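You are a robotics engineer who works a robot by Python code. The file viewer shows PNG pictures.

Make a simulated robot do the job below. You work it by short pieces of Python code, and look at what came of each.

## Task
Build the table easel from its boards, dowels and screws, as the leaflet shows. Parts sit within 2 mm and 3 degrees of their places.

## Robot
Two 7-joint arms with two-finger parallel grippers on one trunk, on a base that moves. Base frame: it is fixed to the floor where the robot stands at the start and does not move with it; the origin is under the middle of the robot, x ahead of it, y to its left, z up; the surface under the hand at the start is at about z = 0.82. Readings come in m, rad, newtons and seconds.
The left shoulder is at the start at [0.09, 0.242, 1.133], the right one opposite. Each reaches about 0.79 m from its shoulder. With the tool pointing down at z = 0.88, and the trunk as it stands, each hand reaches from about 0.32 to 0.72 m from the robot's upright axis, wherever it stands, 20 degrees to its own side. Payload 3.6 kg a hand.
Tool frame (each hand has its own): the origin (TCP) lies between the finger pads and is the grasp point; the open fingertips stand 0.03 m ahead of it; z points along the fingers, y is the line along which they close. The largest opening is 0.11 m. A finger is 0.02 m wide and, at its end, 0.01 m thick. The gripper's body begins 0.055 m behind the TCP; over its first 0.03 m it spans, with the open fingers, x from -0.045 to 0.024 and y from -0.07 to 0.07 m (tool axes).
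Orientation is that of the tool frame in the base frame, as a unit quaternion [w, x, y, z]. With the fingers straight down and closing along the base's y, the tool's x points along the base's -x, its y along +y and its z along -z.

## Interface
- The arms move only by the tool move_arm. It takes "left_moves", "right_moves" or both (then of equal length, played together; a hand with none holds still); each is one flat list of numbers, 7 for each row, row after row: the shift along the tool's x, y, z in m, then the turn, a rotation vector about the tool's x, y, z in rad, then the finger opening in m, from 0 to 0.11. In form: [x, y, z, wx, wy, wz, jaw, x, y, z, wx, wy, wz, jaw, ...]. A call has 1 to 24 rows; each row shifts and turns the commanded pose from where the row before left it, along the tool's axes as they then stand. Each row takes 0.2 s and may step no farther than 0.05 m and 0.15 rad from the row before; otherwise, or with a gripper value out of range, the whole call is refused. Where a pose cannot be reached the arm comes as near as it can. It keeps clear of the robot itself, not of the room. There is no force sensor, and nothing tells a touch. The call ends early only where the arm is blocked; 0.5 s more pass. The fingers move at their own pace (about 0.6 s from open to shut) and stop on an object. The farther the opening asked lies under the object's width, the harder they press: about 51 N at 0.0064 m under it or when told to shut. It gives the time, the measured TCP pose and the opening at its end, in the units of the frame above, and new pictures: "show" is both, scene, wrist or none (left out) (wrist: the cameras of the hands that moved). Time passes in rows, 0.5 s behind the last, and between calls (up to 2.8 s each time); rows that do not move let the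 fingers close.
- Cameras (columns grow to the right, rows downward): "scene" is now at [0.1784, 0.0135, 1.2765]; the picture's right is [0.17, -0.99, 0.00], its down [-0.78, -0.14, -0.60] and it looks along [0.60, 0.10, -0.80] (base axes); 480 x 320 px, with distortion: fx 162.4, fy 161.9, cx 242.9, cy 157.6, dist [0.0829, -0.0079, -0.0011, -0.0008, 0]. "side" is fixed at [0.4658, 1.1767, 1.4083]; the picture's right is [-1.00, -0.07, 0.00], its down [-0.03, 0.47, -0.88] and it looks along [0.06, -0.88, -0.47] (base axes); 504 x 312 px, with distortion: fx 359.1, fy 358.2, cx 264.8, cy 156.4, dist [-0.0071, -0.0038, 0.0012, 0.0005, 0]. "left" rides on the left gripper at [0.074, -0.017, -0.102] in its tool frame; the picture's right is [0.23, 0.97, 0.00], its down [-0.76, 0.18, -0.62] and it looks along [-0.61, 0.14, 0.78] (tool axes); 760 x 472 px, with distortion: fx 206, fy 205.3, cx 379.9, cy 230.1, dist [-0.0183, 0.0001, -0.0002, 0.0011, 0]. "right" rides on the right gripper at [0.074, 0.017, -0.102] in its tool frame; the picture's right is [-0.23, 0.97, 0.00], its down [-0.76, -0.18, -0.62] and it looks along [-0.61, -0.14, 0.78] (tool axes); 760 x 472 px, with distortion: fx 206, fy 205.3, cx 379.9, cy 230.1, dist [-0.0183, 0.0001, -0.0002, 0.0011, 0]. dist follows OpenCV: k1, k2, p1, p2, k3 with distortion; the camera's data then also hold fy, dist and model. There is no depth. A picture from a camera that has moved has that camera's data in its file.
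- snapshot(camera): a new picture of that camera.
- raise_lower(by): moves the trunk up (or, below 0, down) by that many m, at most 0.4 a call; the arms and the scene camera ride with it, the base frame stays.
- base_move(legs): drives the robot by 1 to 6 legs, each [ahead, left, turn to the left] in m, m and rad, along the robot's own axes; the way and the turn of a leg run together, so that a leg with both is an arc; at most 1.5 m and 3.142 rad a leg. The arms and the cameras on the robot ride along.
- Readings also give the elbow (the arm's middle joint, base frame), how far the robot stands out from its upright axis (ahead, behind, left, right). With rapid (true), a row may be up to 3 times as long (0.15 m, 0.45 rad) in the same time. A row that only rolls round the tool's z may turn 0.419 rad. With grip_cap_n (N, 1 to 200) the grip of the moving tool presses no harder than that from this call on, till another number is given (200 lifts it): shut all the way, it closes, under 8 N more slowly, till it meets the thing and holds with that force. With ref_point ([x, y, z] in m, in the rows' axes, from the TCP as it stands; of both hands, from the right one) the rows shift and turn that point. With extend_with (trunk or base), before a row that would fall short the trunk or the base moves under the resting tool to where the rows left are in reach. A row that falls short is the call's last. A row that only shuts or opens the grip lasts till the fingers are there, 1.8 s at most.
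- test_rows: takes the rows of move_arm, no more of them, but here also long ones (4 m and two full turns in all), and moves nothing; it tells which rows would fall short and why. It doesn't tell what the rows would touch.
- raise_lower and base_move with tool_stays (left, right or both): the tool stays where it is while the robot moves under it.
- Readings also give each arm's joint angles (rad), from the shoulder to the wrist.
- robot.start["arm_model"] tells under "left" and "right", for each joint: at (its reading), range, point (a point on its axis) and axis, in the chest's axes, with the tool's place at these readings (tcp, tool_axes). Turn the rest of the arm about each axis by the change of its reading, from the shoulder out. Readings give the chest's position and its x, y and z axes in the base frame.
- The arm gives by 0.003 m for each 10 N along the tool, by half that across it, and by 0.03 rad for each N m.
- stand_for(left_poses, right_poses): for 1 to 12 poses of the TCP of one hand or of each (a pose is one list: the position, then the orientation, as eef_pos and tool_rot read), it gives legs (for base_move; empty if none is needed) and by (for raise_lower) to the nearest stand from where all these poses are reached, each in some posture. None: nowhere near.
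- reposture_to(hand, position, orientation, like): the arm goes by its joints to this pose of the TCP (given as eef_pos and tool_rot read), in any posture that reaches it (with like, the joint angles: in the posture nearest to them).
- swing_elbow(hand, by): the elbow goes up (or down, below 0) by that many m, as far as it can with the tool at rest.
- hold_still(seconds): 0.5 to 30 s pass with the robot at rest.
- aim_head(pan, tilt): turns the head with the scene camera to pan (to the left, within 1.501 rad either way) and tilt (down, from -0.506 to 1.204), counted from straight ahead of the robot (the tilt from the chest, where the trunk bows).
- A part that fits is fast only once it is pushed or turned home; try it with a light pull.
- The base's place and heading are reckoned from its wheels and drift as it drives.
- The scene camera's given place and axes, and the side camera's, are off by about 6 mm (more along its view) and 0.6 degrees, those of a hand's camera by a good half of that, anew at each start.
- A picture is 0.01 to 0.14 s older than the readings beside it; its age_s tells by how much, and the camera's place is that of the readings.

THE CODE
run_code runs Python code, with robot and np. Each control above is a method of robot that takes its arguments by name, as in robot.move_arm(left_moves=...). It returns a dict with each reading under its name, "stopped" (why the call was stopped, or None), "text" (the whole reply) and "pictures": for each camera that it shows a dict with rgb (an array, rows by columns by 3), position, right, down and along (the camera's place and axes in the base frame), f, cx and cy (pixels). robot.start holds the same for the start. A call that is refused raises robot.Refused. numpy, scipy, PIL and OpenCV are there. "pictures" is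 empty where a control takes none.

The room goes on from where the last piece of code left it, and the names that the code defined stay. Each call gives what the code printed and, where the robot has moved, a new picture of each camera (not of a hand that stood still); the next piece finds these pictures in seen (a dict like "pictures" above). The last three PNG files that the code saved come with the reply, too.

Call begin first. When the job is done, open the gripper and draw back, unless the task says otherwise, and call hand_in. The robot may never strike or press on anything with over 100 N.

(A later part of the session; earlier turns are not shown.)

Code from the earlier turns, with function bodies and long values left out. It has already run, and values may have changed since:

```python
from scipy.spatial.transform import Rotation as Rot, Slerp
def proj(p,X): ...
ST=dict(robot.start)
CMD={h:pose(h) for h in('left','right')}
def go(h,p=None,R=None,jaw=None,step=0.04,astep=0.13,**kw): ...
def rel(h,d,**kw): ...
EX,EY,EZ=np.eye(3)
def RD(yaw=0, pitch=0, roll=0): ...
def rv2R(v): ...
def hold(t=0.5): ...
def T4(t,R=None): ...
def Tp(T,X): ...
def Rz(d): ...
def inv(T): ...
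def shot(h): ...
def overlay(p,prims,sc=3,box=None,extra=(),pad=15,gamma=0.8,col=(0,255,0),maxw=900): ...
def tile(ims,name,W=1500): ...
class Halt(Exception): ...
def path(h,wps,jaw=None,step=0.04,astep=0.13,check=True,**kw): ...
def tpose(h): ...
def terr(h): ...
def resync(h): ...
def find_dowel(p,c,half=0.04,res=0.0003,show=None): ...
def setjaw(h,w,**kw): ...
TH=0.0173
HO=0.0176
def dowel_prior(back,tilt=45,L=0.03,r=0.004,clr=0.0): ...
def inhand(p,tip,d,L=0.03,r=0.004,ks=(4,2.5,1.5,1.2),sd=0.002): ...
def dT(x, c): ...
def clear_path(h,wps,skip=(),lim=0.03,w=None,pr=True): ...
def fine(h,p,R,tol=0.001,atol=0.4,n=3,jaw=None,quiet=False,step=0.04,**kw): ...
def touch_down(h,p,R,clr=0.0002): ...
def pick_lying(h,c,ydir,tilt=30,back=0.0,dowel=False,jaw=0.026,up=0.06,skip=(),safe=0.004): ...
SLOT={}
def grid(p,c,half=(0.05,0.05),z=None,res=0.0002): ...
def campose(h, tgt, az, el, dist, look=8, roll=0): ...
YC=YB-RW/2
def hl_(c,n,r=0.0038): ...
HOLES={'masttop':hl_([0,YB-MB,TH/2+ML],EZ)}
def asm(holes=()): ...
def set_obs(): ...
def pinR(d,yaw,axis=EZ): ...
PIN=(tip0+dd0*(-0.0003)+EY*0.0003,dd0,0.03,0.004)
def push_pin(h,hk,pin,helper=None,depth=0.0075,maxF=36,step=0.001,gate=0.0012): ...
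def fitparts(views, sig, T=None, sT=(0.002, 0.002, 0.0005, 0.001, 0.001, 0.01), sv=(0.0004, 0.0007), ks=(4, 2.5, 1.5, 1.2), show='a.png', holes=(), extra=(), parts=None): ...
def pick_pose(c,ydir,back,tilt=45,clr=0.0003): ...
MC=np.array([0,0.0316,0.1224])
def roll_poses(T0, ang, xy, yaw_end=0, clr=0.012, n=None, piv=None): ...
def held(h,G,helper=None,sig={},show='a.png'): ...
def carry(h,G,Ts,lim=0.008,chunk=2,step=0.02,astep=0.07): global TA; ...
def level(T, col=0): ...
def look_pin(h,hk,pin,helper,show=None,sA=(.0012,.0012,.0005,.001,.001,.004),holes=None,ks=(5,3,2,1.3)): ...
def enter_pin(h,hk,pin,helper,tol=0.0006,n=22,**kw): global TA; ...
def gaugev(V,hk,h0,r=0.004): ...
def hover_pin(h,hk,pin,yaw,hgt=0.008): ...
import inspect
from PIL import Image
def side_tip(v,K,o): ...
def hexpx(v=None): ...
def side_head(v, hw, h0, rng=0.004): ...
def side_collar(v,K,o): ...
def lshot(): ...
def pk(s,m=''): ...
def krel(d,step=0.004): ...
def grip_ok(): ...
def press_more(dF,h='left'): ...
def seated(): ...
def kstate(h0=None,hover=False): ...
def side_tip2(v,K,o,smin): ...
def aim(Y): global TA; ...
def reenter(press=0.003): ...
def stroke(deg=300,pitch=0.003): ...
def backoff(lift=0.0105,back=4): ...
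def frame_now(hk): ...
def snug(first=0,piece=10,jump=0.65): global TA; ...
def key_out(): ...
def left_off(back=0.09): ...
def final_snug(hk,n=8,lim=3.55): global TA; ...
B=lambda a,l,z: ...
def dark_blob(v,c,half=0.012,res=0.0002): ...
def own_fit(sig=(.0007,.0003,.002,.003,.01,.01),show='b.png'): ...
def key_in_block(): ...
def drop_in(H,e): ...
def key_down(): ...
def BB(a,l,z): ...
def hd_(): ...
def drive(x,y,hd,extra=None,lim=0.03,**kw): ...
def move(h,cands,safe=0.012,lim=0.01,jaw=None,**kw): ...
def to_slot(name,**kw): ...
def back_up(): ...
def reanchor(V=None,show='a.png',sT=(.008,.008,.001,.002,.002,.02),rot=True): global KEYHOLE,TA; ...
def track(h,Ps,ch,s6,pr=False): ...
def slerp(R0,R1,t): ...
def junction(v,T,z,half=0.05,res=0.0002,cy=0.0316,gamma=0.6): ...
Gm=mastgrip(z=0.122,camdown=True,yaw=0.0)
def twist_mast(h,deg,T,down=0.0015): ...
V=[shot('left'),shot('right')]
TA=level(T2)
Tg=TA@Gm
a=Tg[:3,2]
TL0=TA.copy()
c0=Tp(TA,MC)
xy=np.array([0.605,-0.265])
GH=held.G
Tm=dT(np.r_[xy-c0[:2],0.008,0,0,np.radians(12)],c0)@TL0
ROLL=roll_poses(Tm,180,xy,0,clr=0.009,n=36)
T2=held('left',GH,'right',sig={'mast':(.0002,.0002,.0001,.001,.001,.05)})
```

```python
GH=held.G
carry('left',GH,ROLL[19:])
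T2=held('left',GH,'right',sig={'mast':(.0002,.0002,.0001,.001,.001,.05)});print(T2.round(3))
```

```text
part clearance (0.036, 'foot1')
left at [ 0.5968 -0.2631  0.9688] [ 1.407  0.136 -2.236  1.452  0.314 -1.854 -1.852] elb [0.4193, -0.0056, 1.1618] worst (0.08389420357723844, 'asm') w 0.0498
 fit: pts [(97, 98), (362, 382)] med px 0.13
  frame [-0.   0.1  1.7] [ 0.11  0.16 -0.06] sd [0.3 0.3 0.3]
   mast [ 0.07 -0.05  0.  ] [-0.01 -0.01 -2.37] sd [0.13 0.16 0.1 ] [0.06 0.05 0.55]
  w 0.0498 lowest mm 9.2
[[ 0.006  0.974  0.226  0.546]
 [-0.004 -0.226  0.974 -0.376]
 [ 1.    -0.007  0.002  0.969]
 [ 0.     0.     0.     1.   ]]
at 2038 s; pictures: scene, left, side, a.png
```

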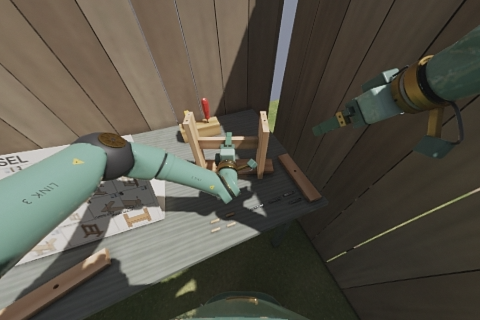

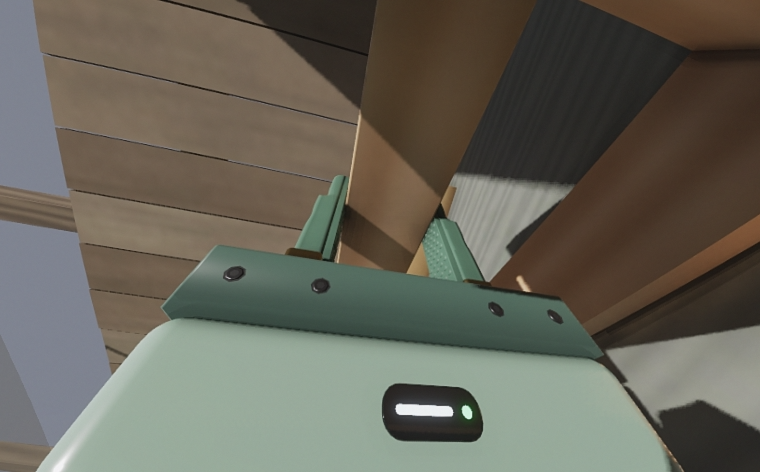

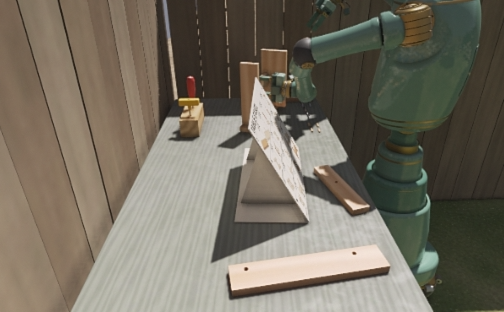

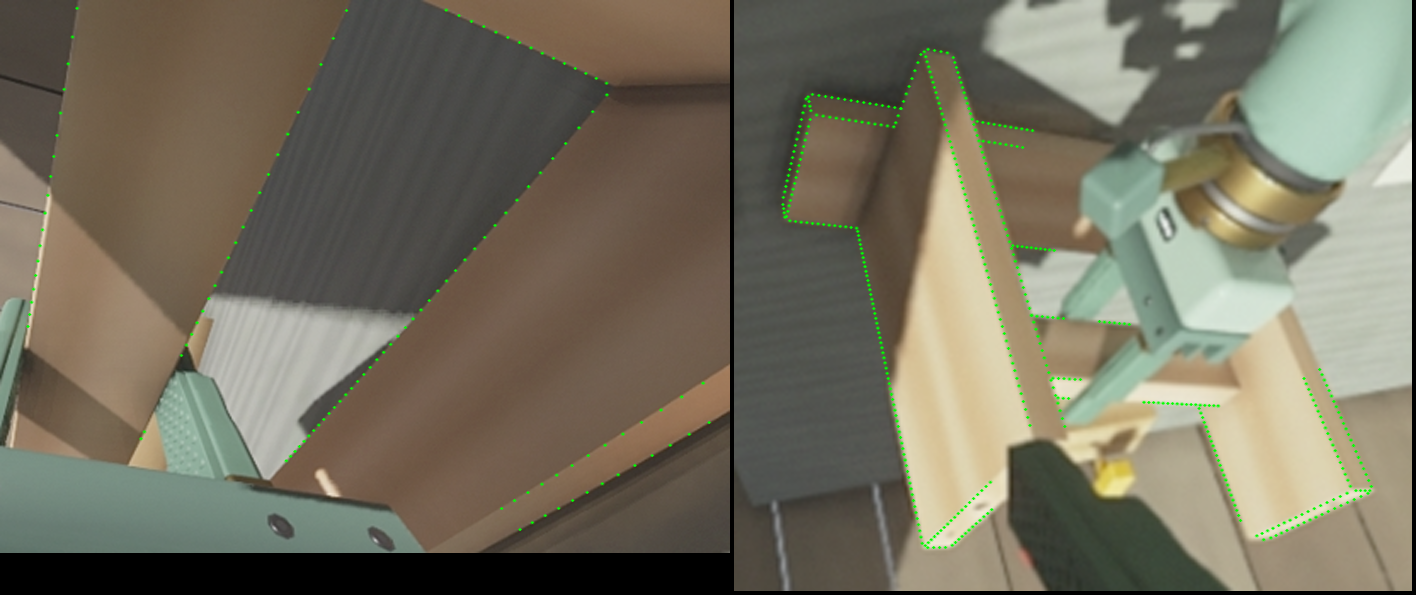

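```python
def set_down(h,T2,G,col,extra=0.0015,open_to=(0.06,0.08),back=0.10):
    global TA
    Tl=level(T2,col);Tl[:2,3]+=(Tp(T2,MC)-Tp(Tl,MC))[:2];resync(h);P=Tl@inv(G)
    go(h,P[:3,3]+[0,0,0.003],P[:3,:3],step=0.003,quiet=True,check=False)
    for i in range(4):
        rel(h,[0,0,-0.0015],quiet=True,check=False);e=terr(h);print('  ',e)
        if e[0][2]>1000*extra and i>0: break
    rel(h,[0,0,max(0,e[0][2]/1000-0.0005)],quiet=True,check=False)
    for w in open_to: setjaw(h,w)
    go(h,CMD[h][0]-CMD[h][1][:,2]*back,None,step=0.015,quiet=True,check=False);TA=Tl;set_obs()
set_down('left',T2,held.G,0)
V=[shot('left'),shot('right')];T2=fitparts(V,{'mast':(.0002,.0002,.0001,.001,.001,.05)},show='a.png',sT=(.002,.002,.001,.01,.01,.01));TA=level(T2);set_obs();print(T2.round(4))
tile([junction(V[0],T2,0.2448-TH/2),junction(V[1],T2,0.2448-TH/2)],'b.png')
```

```text
(array([ 0.7,  0.5, -0.7]), array([-0.11, -0.14, -0.01]))
   (array([0.2, 0.1, 0.4]), array([ 0.  , -0.2 ,  0.06]))
   (array([ 0.7, -0.2,  1.2]), array([ 0.12, -0.17,  0.19]))
   (array([ 0.4, -0.2,  2.9]), array([ 0.05, -0.26,  0.19]))
 fit: pts [(223, 241), (544, 581)] med px 0.12
  frame [0.4 0.7 0.1] [ 0.05 -0.11  0.1 ] sd [0.3 0.3 0.3]
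   mast [ 0.04 -0.24 -0.  ] [ 0.01  0.01 -2.9 ] sd [0.13 0.15 0.1 ] [0.06 0.04 0.37]
[[-0.0018  0.9746  0.2239  0.5463]
 [-0.0009 -0.2239  0.9746 -0.3755]
 [ 1.      0.0016  0.0013  0.96  ]
 [ 0.      0.      0.      1.    ]]
at 2045 s; pictures: scene, left, side, a.png, b.png
```

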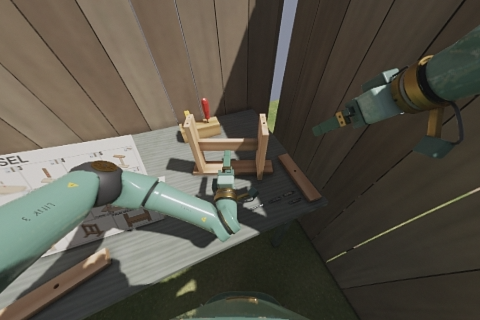

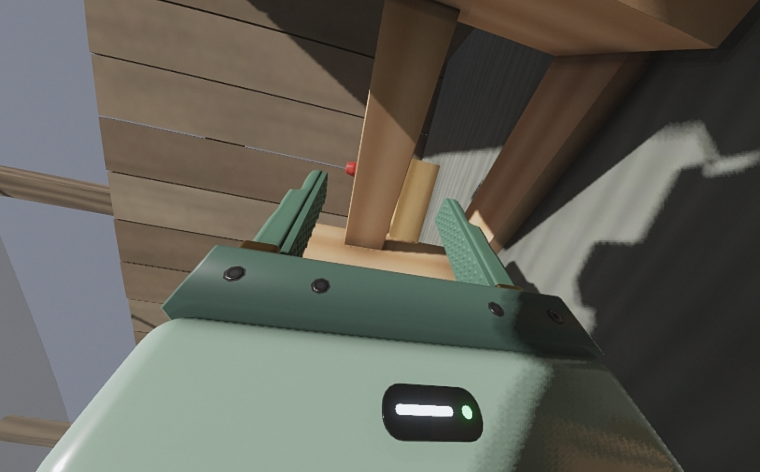

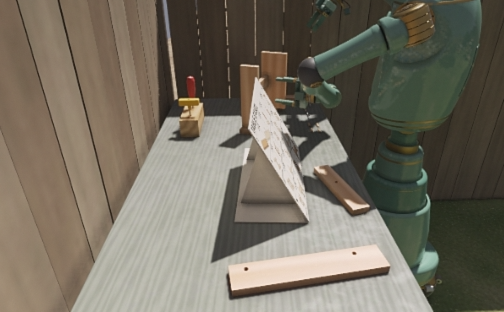

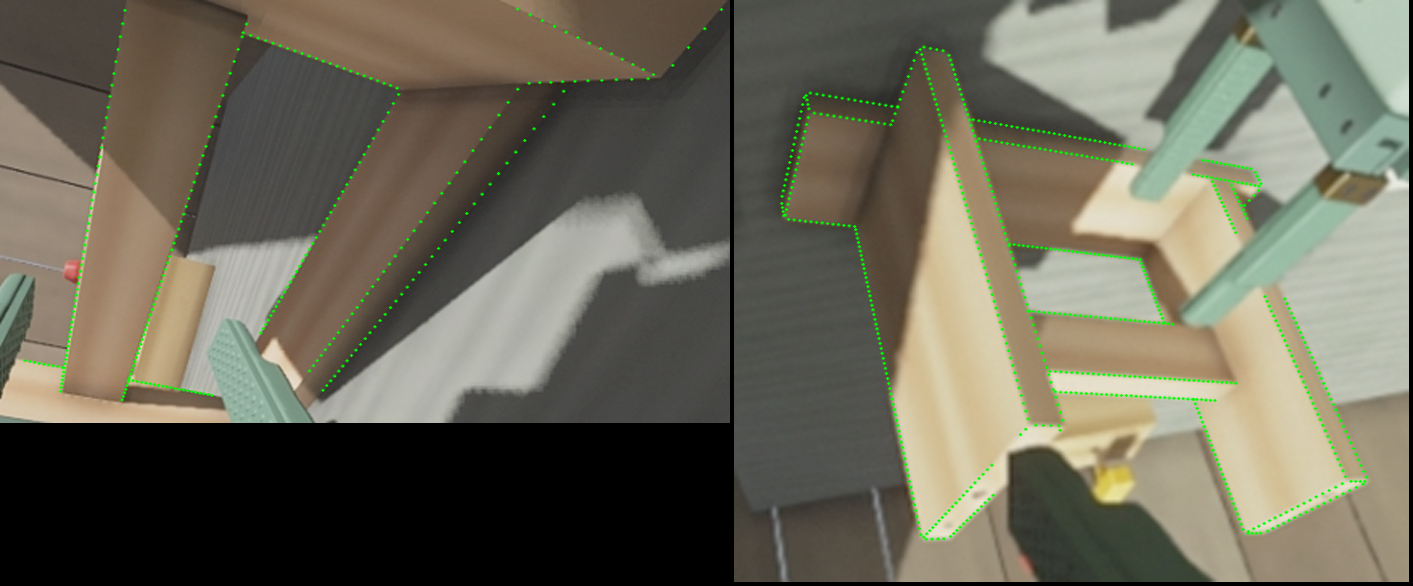

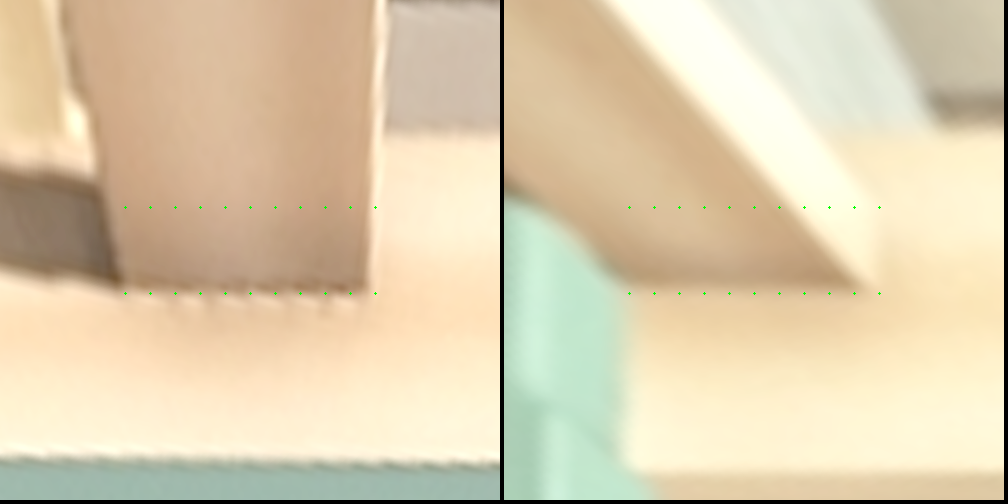

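```python
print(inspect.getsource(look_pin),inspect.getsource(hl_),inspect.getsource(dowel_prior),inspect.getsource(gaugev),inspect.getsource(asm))
XE=0.1224
for k,z in(('ledge',0.0),('rail',0.2448)):
    HOLES['R'+k]=hl_([XE,YC-HO,z],EX);HOLES['pR'+k]=hl_([XE,YC+HO,z],EX,0.0025)
Rl=CMD['left'][1];R1=RD(-50,45);hw=Tp(TA,HOLES['Rledge'][1]);pc,Rc=campose('left',hw,-70,35,0.22,look=6);print(hw,pc)
move('left',[[([0.45,-0.23,1.08],slerp(Rl,R1,0.5)),([0.46,-0.2,1.2],R1),(pc,Rc)]],jaw=0.1)
V=[shot('left'),shot('right')];T2=fitparts(V,{},holes=['Rledge','pRledge','Rrail','pRrail'],show=None);TA=level(T2);set_obs()
tile([overlay(V[0],fitparts.pr[0],sc=8,box=tuple(int(a) for a in np.r_[proj(V[0],hw)-40,proj(V[0],hw)+40]),gamma=0.8),overlay(V[0],fitparts.pr[0],maxw=700)],'a.png')
```

```text
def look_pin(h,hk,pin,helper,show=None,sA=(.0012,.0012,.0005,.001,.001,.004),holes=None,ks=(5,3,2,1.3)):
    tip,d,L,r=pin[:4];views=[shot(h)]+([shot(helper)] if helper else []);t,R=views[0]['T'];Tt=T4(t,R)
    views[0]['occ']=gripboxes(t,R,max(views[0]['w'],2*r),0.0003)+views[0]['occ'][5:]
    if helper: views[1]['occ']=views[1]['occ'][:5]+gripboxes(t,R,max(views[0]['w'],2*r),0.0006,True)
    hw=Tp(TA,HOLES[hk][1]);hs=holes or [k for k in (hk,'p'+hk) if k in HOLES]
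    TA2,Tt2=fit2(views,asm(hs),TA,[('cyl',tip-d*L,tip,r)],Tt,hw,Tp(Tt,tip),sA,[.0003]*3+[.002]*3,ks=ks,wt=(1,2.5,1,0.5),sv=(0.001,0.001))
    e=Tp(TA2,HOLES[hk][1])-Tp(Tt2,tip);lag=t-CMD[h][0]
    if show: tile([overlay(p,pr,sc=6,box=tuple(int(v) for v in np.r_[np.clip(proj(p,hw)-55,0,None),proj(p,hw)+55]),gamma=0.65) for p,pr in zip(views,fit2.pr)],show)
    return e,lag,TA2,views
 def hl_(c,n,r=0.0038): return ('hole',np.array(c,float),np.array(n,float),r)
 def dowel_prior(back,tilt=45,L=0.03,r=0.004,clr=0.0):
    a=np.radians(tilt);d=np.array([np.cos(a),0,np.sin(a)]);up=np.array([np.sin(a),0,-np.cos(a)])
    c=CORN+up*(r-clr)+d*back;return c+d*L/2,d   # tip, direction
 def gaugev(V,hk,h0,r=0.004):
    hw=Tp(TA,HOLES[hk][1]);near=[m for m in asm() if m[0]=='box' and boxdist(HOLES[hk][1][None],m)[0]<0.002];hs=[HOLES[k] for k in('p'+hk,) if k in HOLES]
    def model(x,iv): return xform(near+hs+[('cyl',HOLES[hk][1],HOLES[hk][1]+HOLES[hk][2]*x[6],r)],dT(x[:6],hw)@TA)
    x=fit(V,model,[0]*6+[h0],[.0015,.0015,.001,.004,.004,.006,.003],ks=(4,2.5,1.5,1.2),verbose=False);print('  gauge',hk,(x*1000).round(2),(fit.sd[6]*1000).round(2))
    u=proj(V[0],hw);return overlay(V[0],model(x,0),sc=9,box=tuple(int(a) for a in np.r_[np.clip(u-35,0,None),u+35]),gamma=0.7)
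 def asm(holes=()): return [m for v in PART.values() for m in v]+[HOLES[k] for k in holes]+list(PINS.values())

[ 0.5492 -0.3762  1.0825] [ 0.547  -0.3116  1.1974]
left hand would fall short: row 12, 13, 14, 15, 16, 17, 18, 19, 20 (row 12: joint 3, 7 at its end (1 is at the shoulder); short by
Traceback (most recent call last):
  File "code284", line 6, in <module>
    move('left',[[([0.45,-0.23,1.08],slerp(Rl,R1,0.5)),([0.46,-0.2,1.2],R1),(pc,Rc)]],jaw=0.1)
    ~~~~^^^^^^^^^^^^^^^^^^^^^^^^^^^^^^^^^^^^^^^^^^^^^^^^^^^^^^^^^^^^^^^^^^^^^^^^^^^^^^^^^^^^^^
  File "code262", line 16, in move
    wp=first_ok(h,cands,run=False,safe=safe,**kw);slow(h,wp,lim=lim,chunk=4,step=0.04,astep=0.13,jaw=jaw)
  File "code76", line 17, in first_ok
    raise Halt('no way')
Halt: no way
at 2045 s; pictures: scene, side
```

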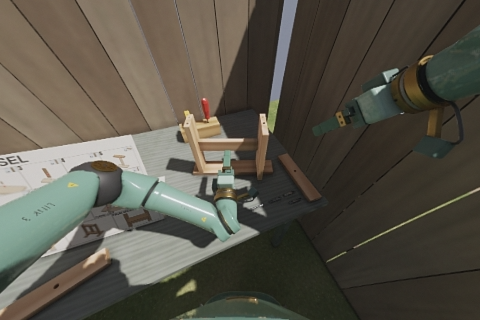

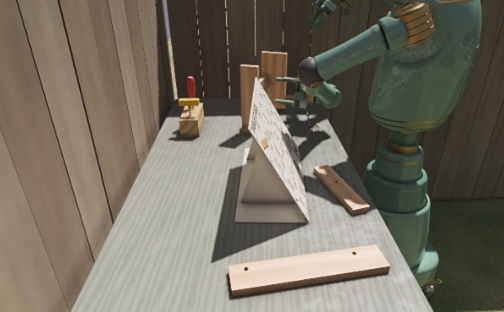

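```python
def roll_wps(h,deg,p=None):
    p0,R0=CMD[h];n=int(np.ceil(abs(deg)/60));p=p0 if p is None else np.array(p)
    return [(p0+(p-p0)*t,R0@Rz(deg*t)) for t in np.arange(1,n+1)/n]
move('left',[[([0.47,-0.235,1.02],None)]])
move('left',[roll_wps('left',180)]);Rl=CMD['left'][1]
move('left',[[([0.46,-0.22,1.10],slerp(Rl,R1,0.5)),([0.46,-0.2,1.2],R1),(pc,Rc)]],jaw=0.1)
V=[shot('left'),shot('right')];T2=fitparts(V,{},holes=['Rledge','pRledge','Rrail','pRrail'],show=None);TA=level(T2);set_obs()
tile([overlay(V[0],fitparts.pr[0],sc=8,box=tuple(int(a) for a in np.r_[proj(V[0],hw)-40,proj(V[0],hw)+40]),gamma=0.8),overlay(V[0],fitparts.pr[0],maxw=700)],'a.png')
```

```text
ok, clearance 0.079
left at [ 0.4696 -0.2351  1.0193] [ 1.213  0.316 -1.984  1.99   0.337 -2.388 -1.957] elb [0.4051, 0.0533, 1.1143] clear 0.081 leaflet w 0.0797
left hand would fall short: row 13, 14, 15, 16, 17, 18 (row 13: joint 3, 7 at its end (1 is at the shoulder); short by 0.003 m and
Traceback (most recent call last):
  File "code285", line 5, in <module>
    move('left',[roll_wps('left',180)]);Rl=CMD['left'][1]
    ~~~~^^^^^^^^^^^^^^^^^^^^^^^^^^^^^^^
  File "code262", line 16, in move
    wp=first_ok(h,cands,run=False,safe=safe,**kw);slow(h,wp,lim=lim,chunk=4,step=0.04,astep=0.13,jaw=jaw)
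  File "code76", line 17, in first_ok
    raise Halt('no way')
Halt: no way
at 2046 s; pictures: scene, left, side
```

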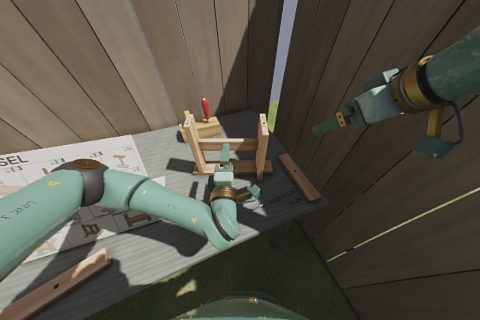

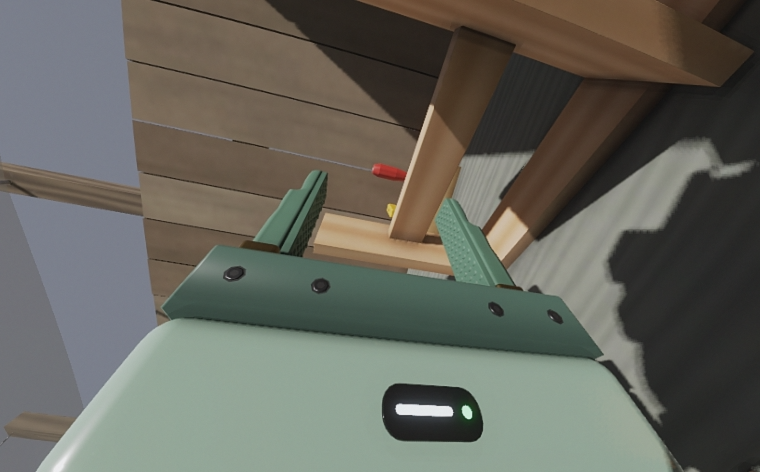

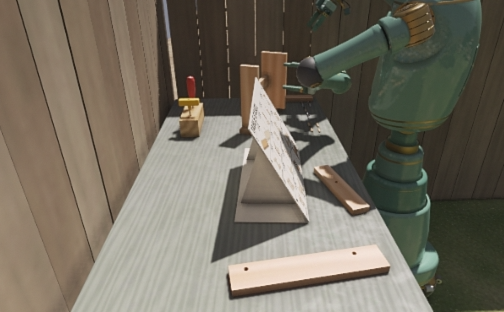

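```python
move('left',[roll_wps('left',-180)]);Rl=CMD['left'][1]
move('left',[[([0.46,-0.22,1.10],slerp(Rl,R1,0.5)),([0.46,-0.2,1.2],R1),(pc,Rc)]],jaw=0.1)
V=[shot('left'),shot('right')];T2=fitparts(V,{},holes=['Rledge','pRledge','Rrail','pRrail'],show=None);TA=level(T2);set_obs()
tile([overlay(V[0],fitparts.pr[0],sc=8,box=tuple(int(a) for a in np.r_[proj(V[0],hw)-40,proj(V[0],hw)+40]),gamma=0.8),overlay(V[0],fitparts.pr[0],maxw=700)],'a.png')
```

```text
ok, clearance 0.064
left at [ 0.4701 -0.2336  1.0211] [ 0.602  0.375 -1.339  1.993 -0.449 -1.717  0.374] elb [0.2943, 0.0996, 0.998] clear 0.111 leaflet w 0.0797
ok, clearance 0.078
left at [ 0.5486 -0.3125  1.197 ] [ 1.138  0.143 -0.578  1.682  1.527 -1.88   0.585] elb [0.407, 0.0087, 1.1206] clear 0.100 leaflet w 0.0993
 fit: pts [(134, 137), (649, 708)] med px 0.20
  frame [ 0.7 -0.   0.1] [-0.02 -0.07 -0.02] sd [0.3 0.4 0.3]
at 2061 s; pictures: scene, left, side, a.png
```

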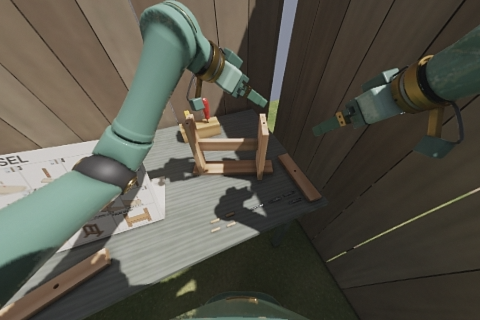

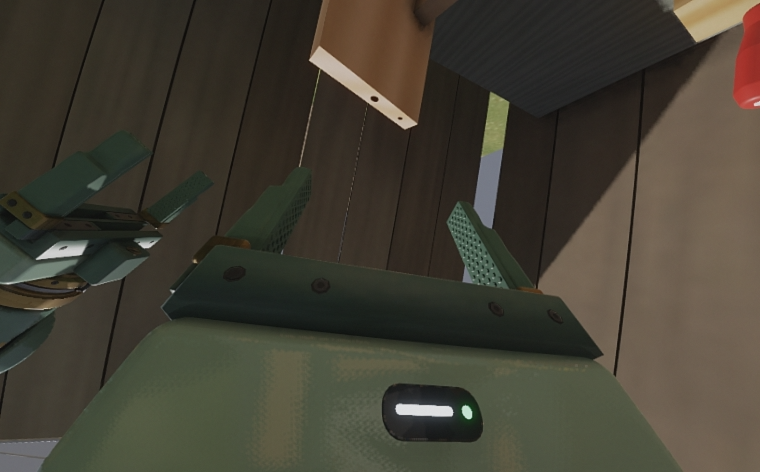

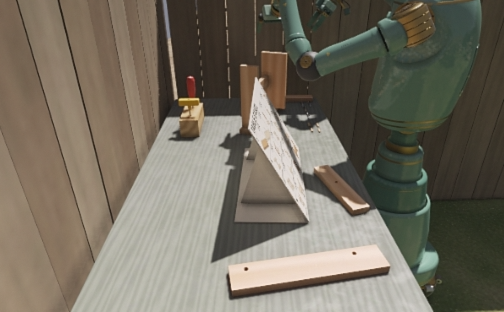

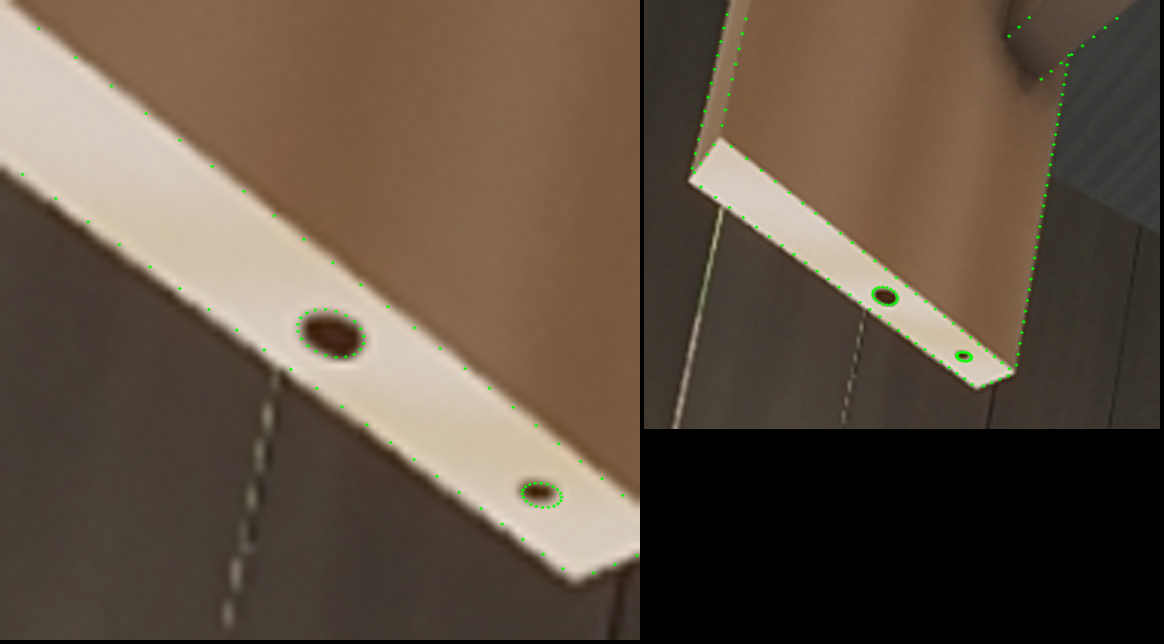

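```python
pc,Rc=campose('left',hw,-68,27,0.27,look=8);move('left',[[(pc,Rc)]],jaw=0.1)
p,R=pick_pose(SLOT['d4'],96.7,0.0085,45)
move('right',[[([0.38,-0.40,1.08],RD(-40,0)),([0.38,-0.30,0.97],RD(-83,-35)),(p+[0,0,0.06],R)]],jaw=0.026)
v=shot('right');ds={k:find_dowel(v,SLOT[k],half=0.024) for k in('d3','d4','d5','d6')};print(ds);Image.fromarray(grid(v,(SLOT['d4']+SLOT['d5'])/2,half=(0.05,0.06))).save('a.png')
```

```text
ok, clearance 0.078
left at [ 0.525  -0.2561  1.2045] [ 1.007  0.288 -0.483  1.965  1.555 -1.864  0.653] elb [0.3896, 0.0618, 1.0891] clear 0.079 leaflet w 0.0993
ok, clearance 0.02
right at [ 0.3884 -0.2443  0.9108] [ 1.107  0.471 -1.517  1.646 -1.71   1.038 -1.295] elb [0.2206, -0.5928, 1.1028] clear 0.040 asm w 0.0262
{'d3': None, 'd4': (array([ 0.3879, -0.2182]), np.float64(97.94866190150898), 30.5, 223), 'd5': (array([ 0.3509, -0.1659]), np.float64(97.18083698975515), 25.0, 179), 'd6': (array([ 0.3788, -0.1645]), np.float64(97.3155343134655), 30.1, 256)}
at 2069 s; pictures: scene, right, left, side, a.png
```

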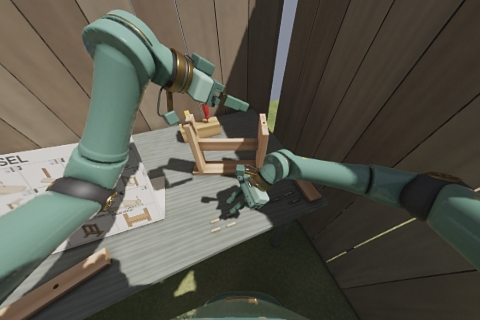

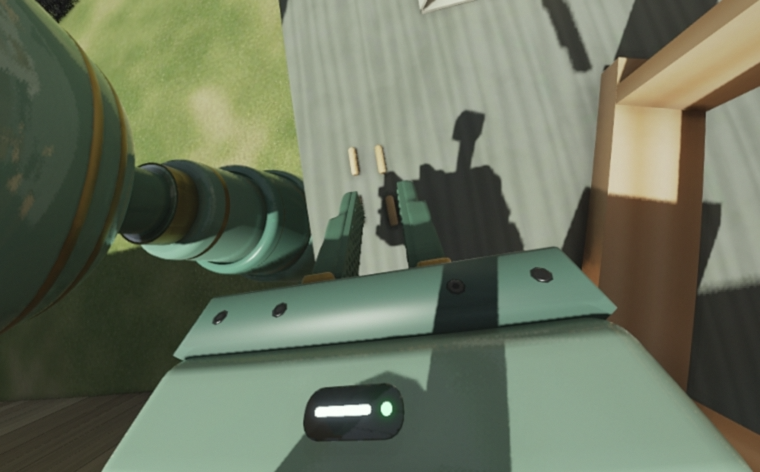

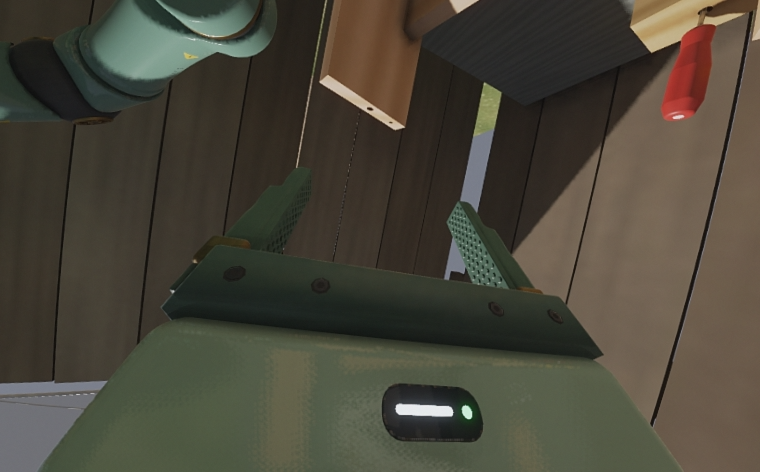

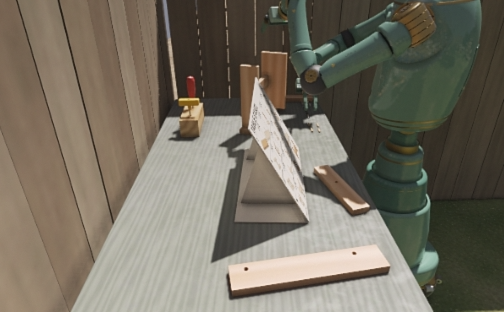

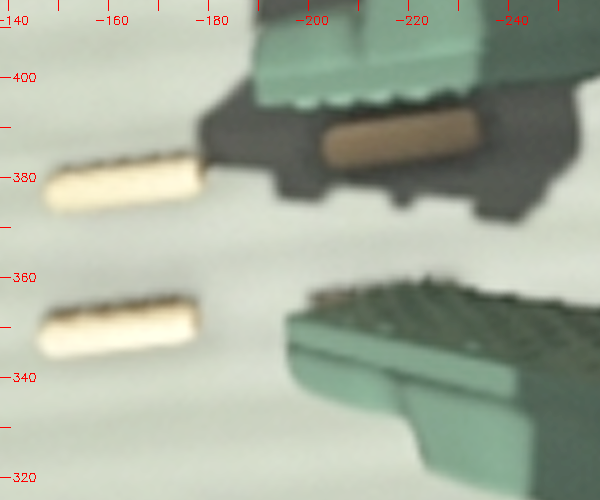

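```python
SLOT['d5'][:2]=[0.3505,-0.162];SLOT['d6'][:2]=[0.379,-0.1635];SLOT['d3'][:2]=[0.353,-0.215]
def get_dowel(c,yd,jaw=0.024):
    global PIN
    ims=pick_lying('right',c,yd,tilt=45,back=0.0085,dowel=True,jaw=jaw);tip,d=dowel_prior(0.0085,45,clr=0.0003);(tip,d),im=inhand(shot('right'),tip,d);PIN=(tip,d,0.03,0.004);print(PIN);tile(ims+[im],'a.png')
get_dowel([0.3879,-0.2182],97.9)
hw=Tp(TA,HOLES['Rledge'][1]);R=pinR(PIN[1],0,EZ)
move('right',[[([0.37,-0.32,1.02],RD(-83,-25)),([0.40,-0.40,1.15],RD(-35,15)),(hw+[0,0,0.04]-R@PIN[0],R)]])
```

```text
near {'asm': (0.017, 'hand', [0.39, -0.24, 0.91])}
  near {'asm': (0.017, 'hand', [0.39, -0.24, 0.86])}
  dowel (array([ 0.387 , -0.2117]), np.float64(106.59780596511133), 26.8, 107)
  picked, width 0.006 0.006
 fit: pts [(9, 18)] med px 0.21
  inhand [-0.7597  0.1357 -1.1296] [0.4394 0.1686 9.6283]
(array([0.0092, 0.0001, 0.0435]), array([ 0.7071, -0.0011,  0.7071]), 0.03, 0.004)
clear -0.002
Traceback (most recent call last):
  File "code288", line 7, in <module>
    move('right',[[([0.37,-0.32,1.02],RD(-83,-25)),([0.40,-0.40,1.15],RD(-35,15)),(hw+[0,0,0.04]-R@PIN[0],R)]])
    ~~~~^^^^^^^^^^^^^^^^^^^^^^^^^^^^^^^^^^^^^^^^^^^^^^^^^^^^^^^^^^^^^^^^^^^^^^^^^^^^^^^^^^^^^^^^^^^^^^^^^^^^^^^
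  File "code262", line 16, in move
    wp=first_ok(h,cands,run=False,safe=safe,**kw);slow(h,wp,lim=lim,chunk=4,step=0.04,astep=0.13,jaw=jaw)
  File "code76", line 17, in first_ok
    raise Halt('no way')
Halt: no way
at 2074 s; pictures: scene, right, side, a.png
```

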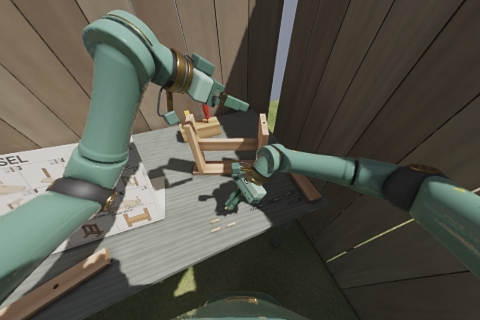

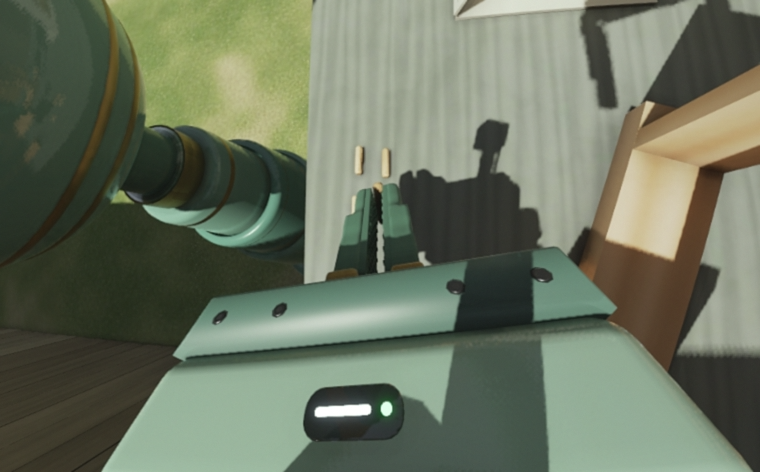

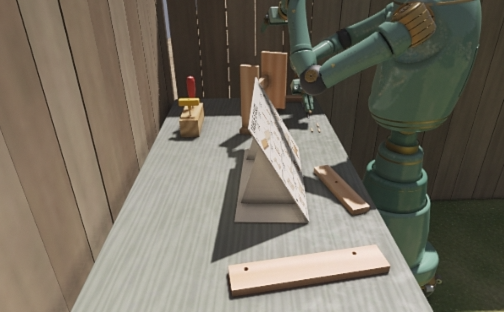

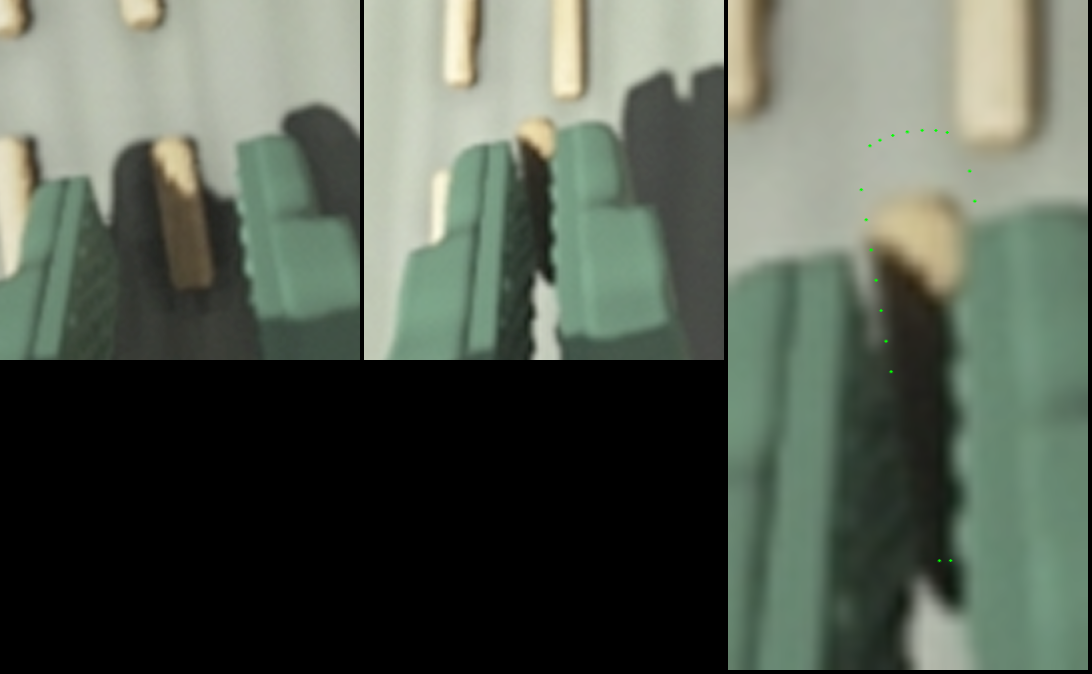

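```python
c=np.array([0.385,-0.222]);p,R=pick_pose(c,88,0.0035,45)
go('right',p+[0,0,0.05],R,quiet=True,check=False);fine('right',p+[0,0,0.01],R,tol=0.002,atol=1,n=2,quiet=True)
touch_down('right',p,R,0.0004);setjaw('right',0.012);setjaw('right',0.022);rel('right',[0,0,0.02],step=0.01,quiet=True,check=False)
v=shot('right');print(find_dowel(v,c,half=0.024));Image.fromarray(grid(v,c,half=(0.025,0.03),res=0.0001)).save('a.png')
```

```text
(array([ 0.3871, -0.22  ]), np.float64(88.90960422119964), 31.2, 238)
at 2079 s; pictures: scene, right, side, a.png
```

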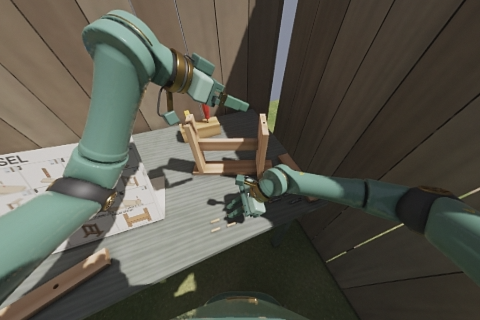

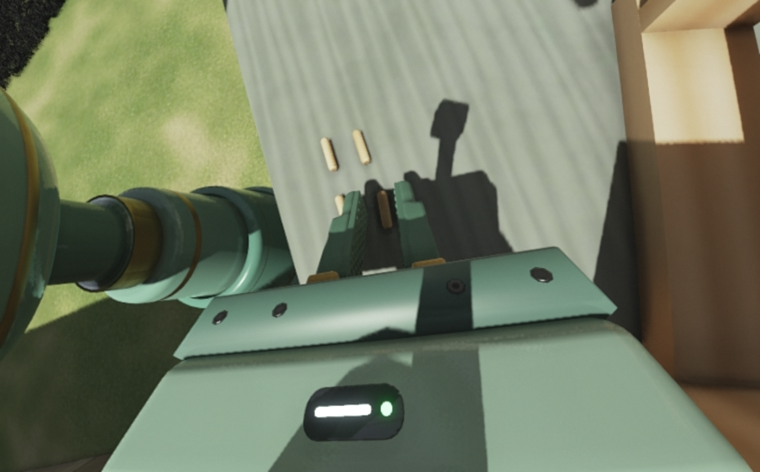

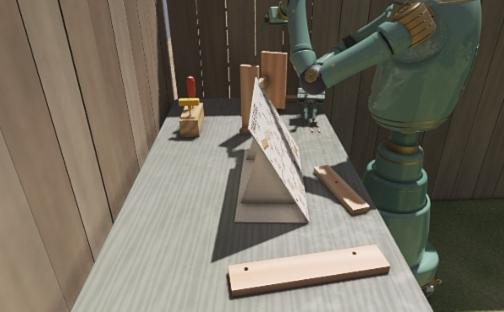

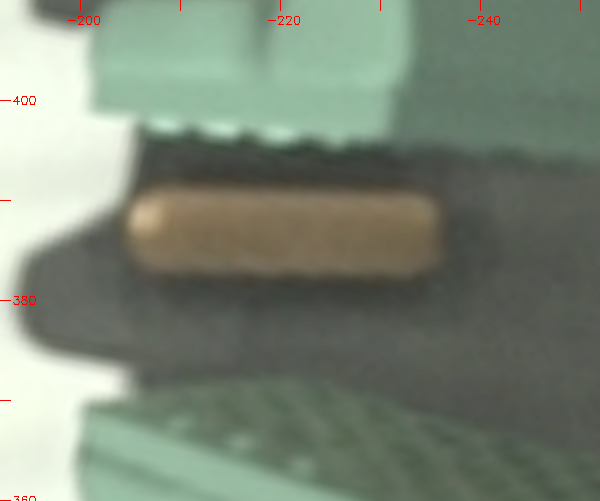

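```python
def get_dowel(c,yd,jaw=0.022):
    global PIN
    p,R=pick_pose(c,yd,0.0085,45);fine('right',p+[0,0,0.012],R,n=2,tol=0.0012,quiet=True,jaw=jaw);touch_down('right',p,R);setjaw('right',0.0);w=ST['right_width']
    rel('right',[0,0,0.06],step=0.015,quiet=True,check=False);print('  width',w,ST['right_width'])
    if not 0.003<ST['right_width']<0.011: raise Halt('bad grip')
    tip,d=dowel_prior(0.0085,45,clr=0.0003);(tip,d),im=inhand(shot('right'),tip,d,ks=(6,4,2.5,1.5));PIN=(tip,d,0.03,0.004);print(PIN);tile([im],'b.png')
get_dowel([0.3871,-0.2203],89)
hw=Tp(TA,HOLES['Rledge'][1]);R=pinR(PIN[1],0,EZ)
wps=[([0.35,-0.30,1.02],RD(-88,-25)),([0.36,-0.38,1.16],RD(-45,10)),([0.42,-0.39,1.17],RD(-10,35)),(hw+[0,0,0.04]-R@PIN[0],R)];clear_path('right',wps,lim=0.04)
move('right',[wps])
```

```text
width 0.006 0.006
 fit: pts [(18, 21)] med px 0.21
  inhand [-1.5137  0.3968 -2.7124] [0.1654 0.1744 8.7889]
(array([0.0087, 0.0004, 0.0429]), array([ 0.7071, -0.0027,  0.7071]), 0.03, 0.004)
  near {'other': (-0.002, 'hand', [0.53, -0.38, 1.16])}
clear -0.002
Traceback (most recent call last):
  File "code290", line 10, in <module>
    move('right',[wps])
    ~~~~^^^^^^^^^^^^^^^
  File "code262", line 16, in move
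    wp=first_ok(h,cands,run=False,safe=safe,**kw);slow(h,wp,lim=lim,chunk=4,step=0.04,astep=0.13,jaw=jaw)
  File "code76", line 17, in first_ok
    raise Halt('no way')
Halt: no way
at 2083 s; pictures: scene, right, side, b.png
```

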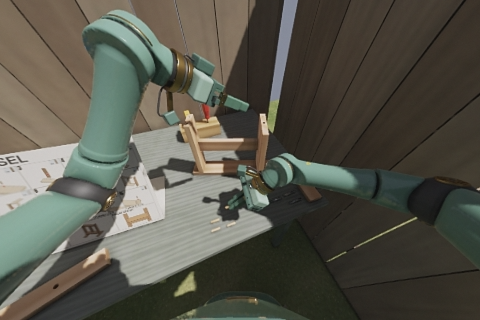

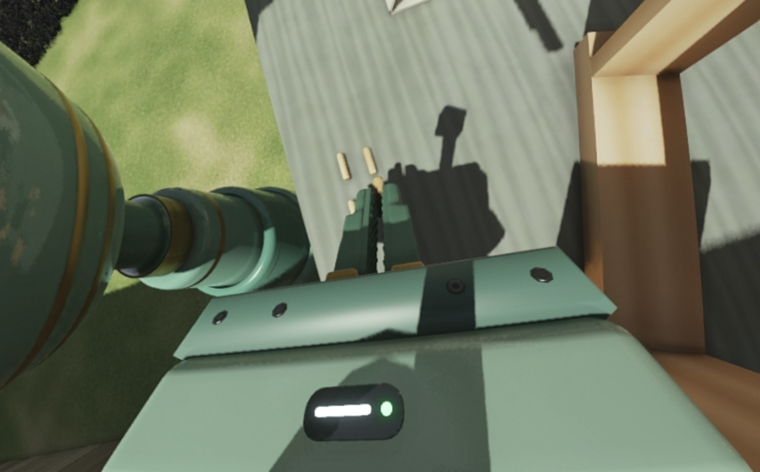

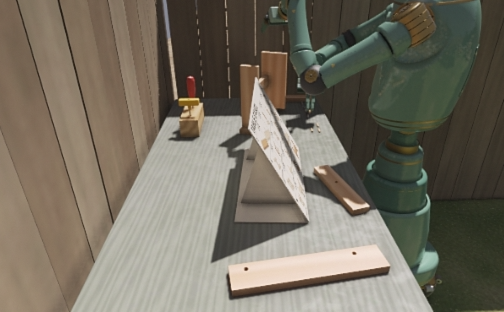

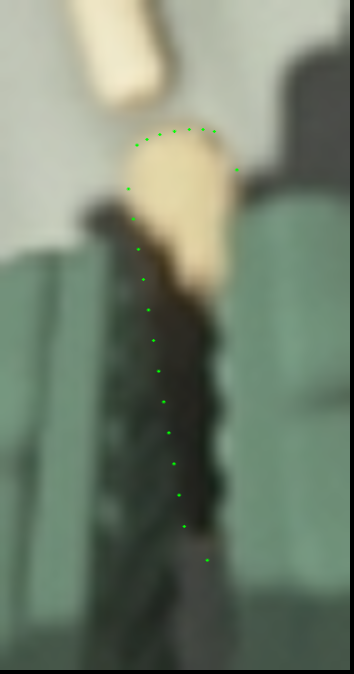

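```python
pc,Rc=campose('left',hw,-92,25,0.275,look=8);move('left',[[(pc,Rc)]],jaw=0.1)
clear_path('right',wps,lim=0.04);move('right',[wps])
hover_pin('right','Rledge',PIN,0)
e,lag,TA2,v=look_pin('right','Rledge',PIN,'left',show='a.png');print(e*1000,lag*1000)
```

```text
ok, clearance 0.09
left at [ 0.5748 -0.2453  1.2044] [ 1.117  0.265 -0.387  1.501  1.981 -1.897  0.045] elb [0.4083, 0.0526, 1.1236] clear 0.084 leaflet w 0.0993
  near {'other': (0.024, 'hand', [0.53, -0.38, 1.16])}
ok, clearance 0.024
right at [ 0.5275 -0.3766  1.1634] [ 2.044  0.52  -1.892  1.929 -2.449  1.257 -2.11 ] elb [0.2335, -0.611, 1.3563] clear 0.141 fenceR w 0.006
  near {'other': (0.015, 'hand', [0.53, -0.38, 1.13])}
[ 0.0993  0.6456 -8.114 ] [-0.6973  0.3675  0.0928]
at 2094 s; pictures: scene, right, left, side, a.png
```

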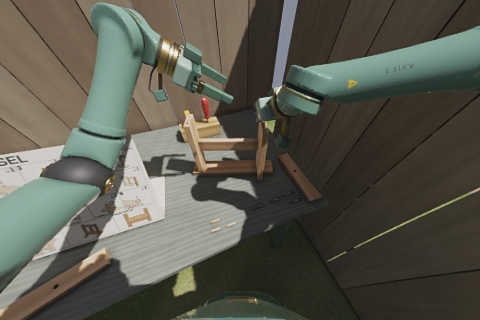

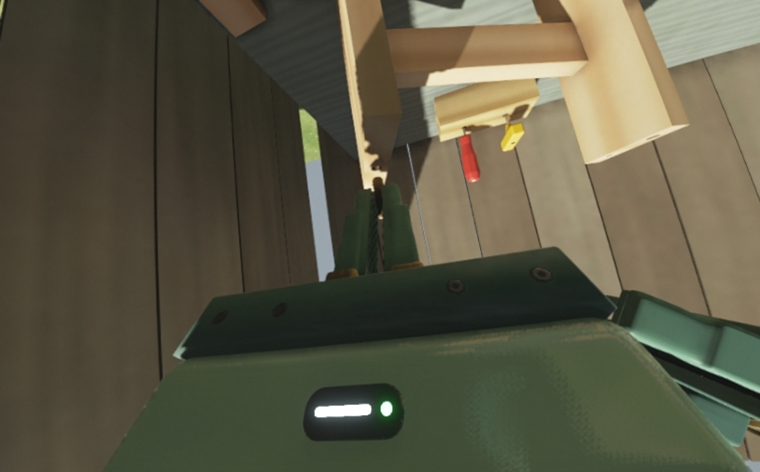

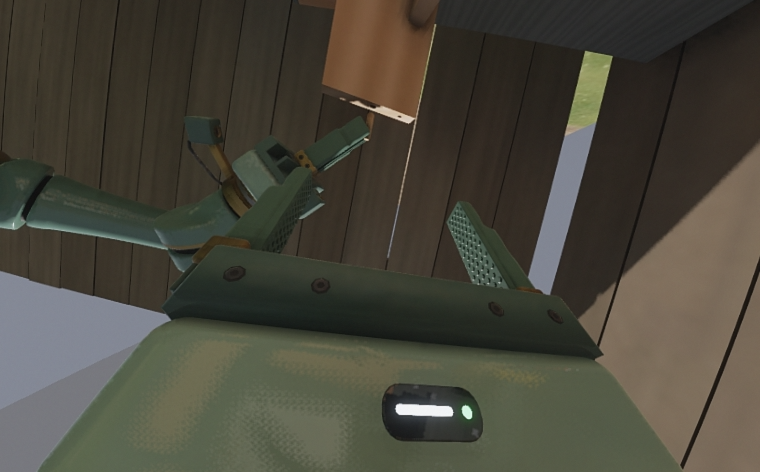

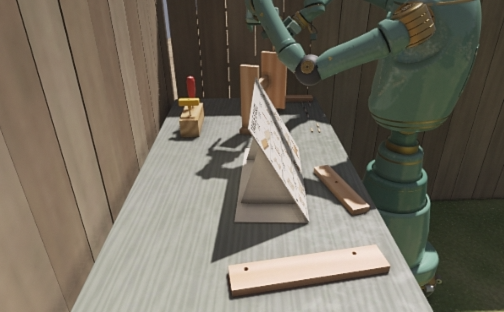

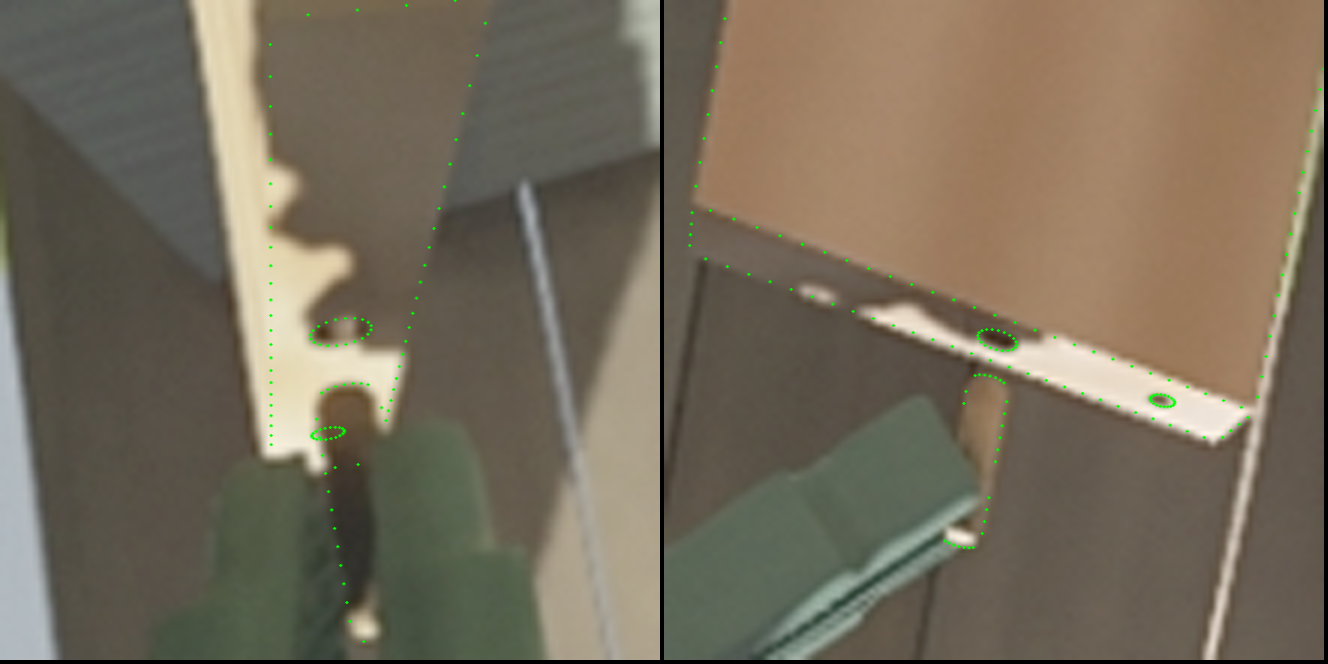

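```python
ok=enter_pin('right','Rledge',PIN,'left')
if ok: print(push_pin('right','Rledge',PIN,'left',depth=0.0065,maxF=30))
```

```text
entered [[0.1, 0.6, -8.1], [0.2, 0.5, -2.6], [-0.1, 0.4, -1.5], [0.3, 0.4, -0.3], [-0.3, 0.6, 0.2], [-0.2, -0.3, 1.9]]
  push (depth,N) [(1.8, 5), (2.2, 7), (2.8, 9), (2.9, 13), (3.5, 15), (3.4, 20), (4.3, 20), (5.0, 22), (5.5, 24), (6.0, 26), (6.8, 27)] lat [-0.1 -0.6 -0. ]
(np.float64(0.006795153532585353), np.float64(27.044384083366193))
at 2100 s; pictures: scene, right, side, a.png, b.png
```

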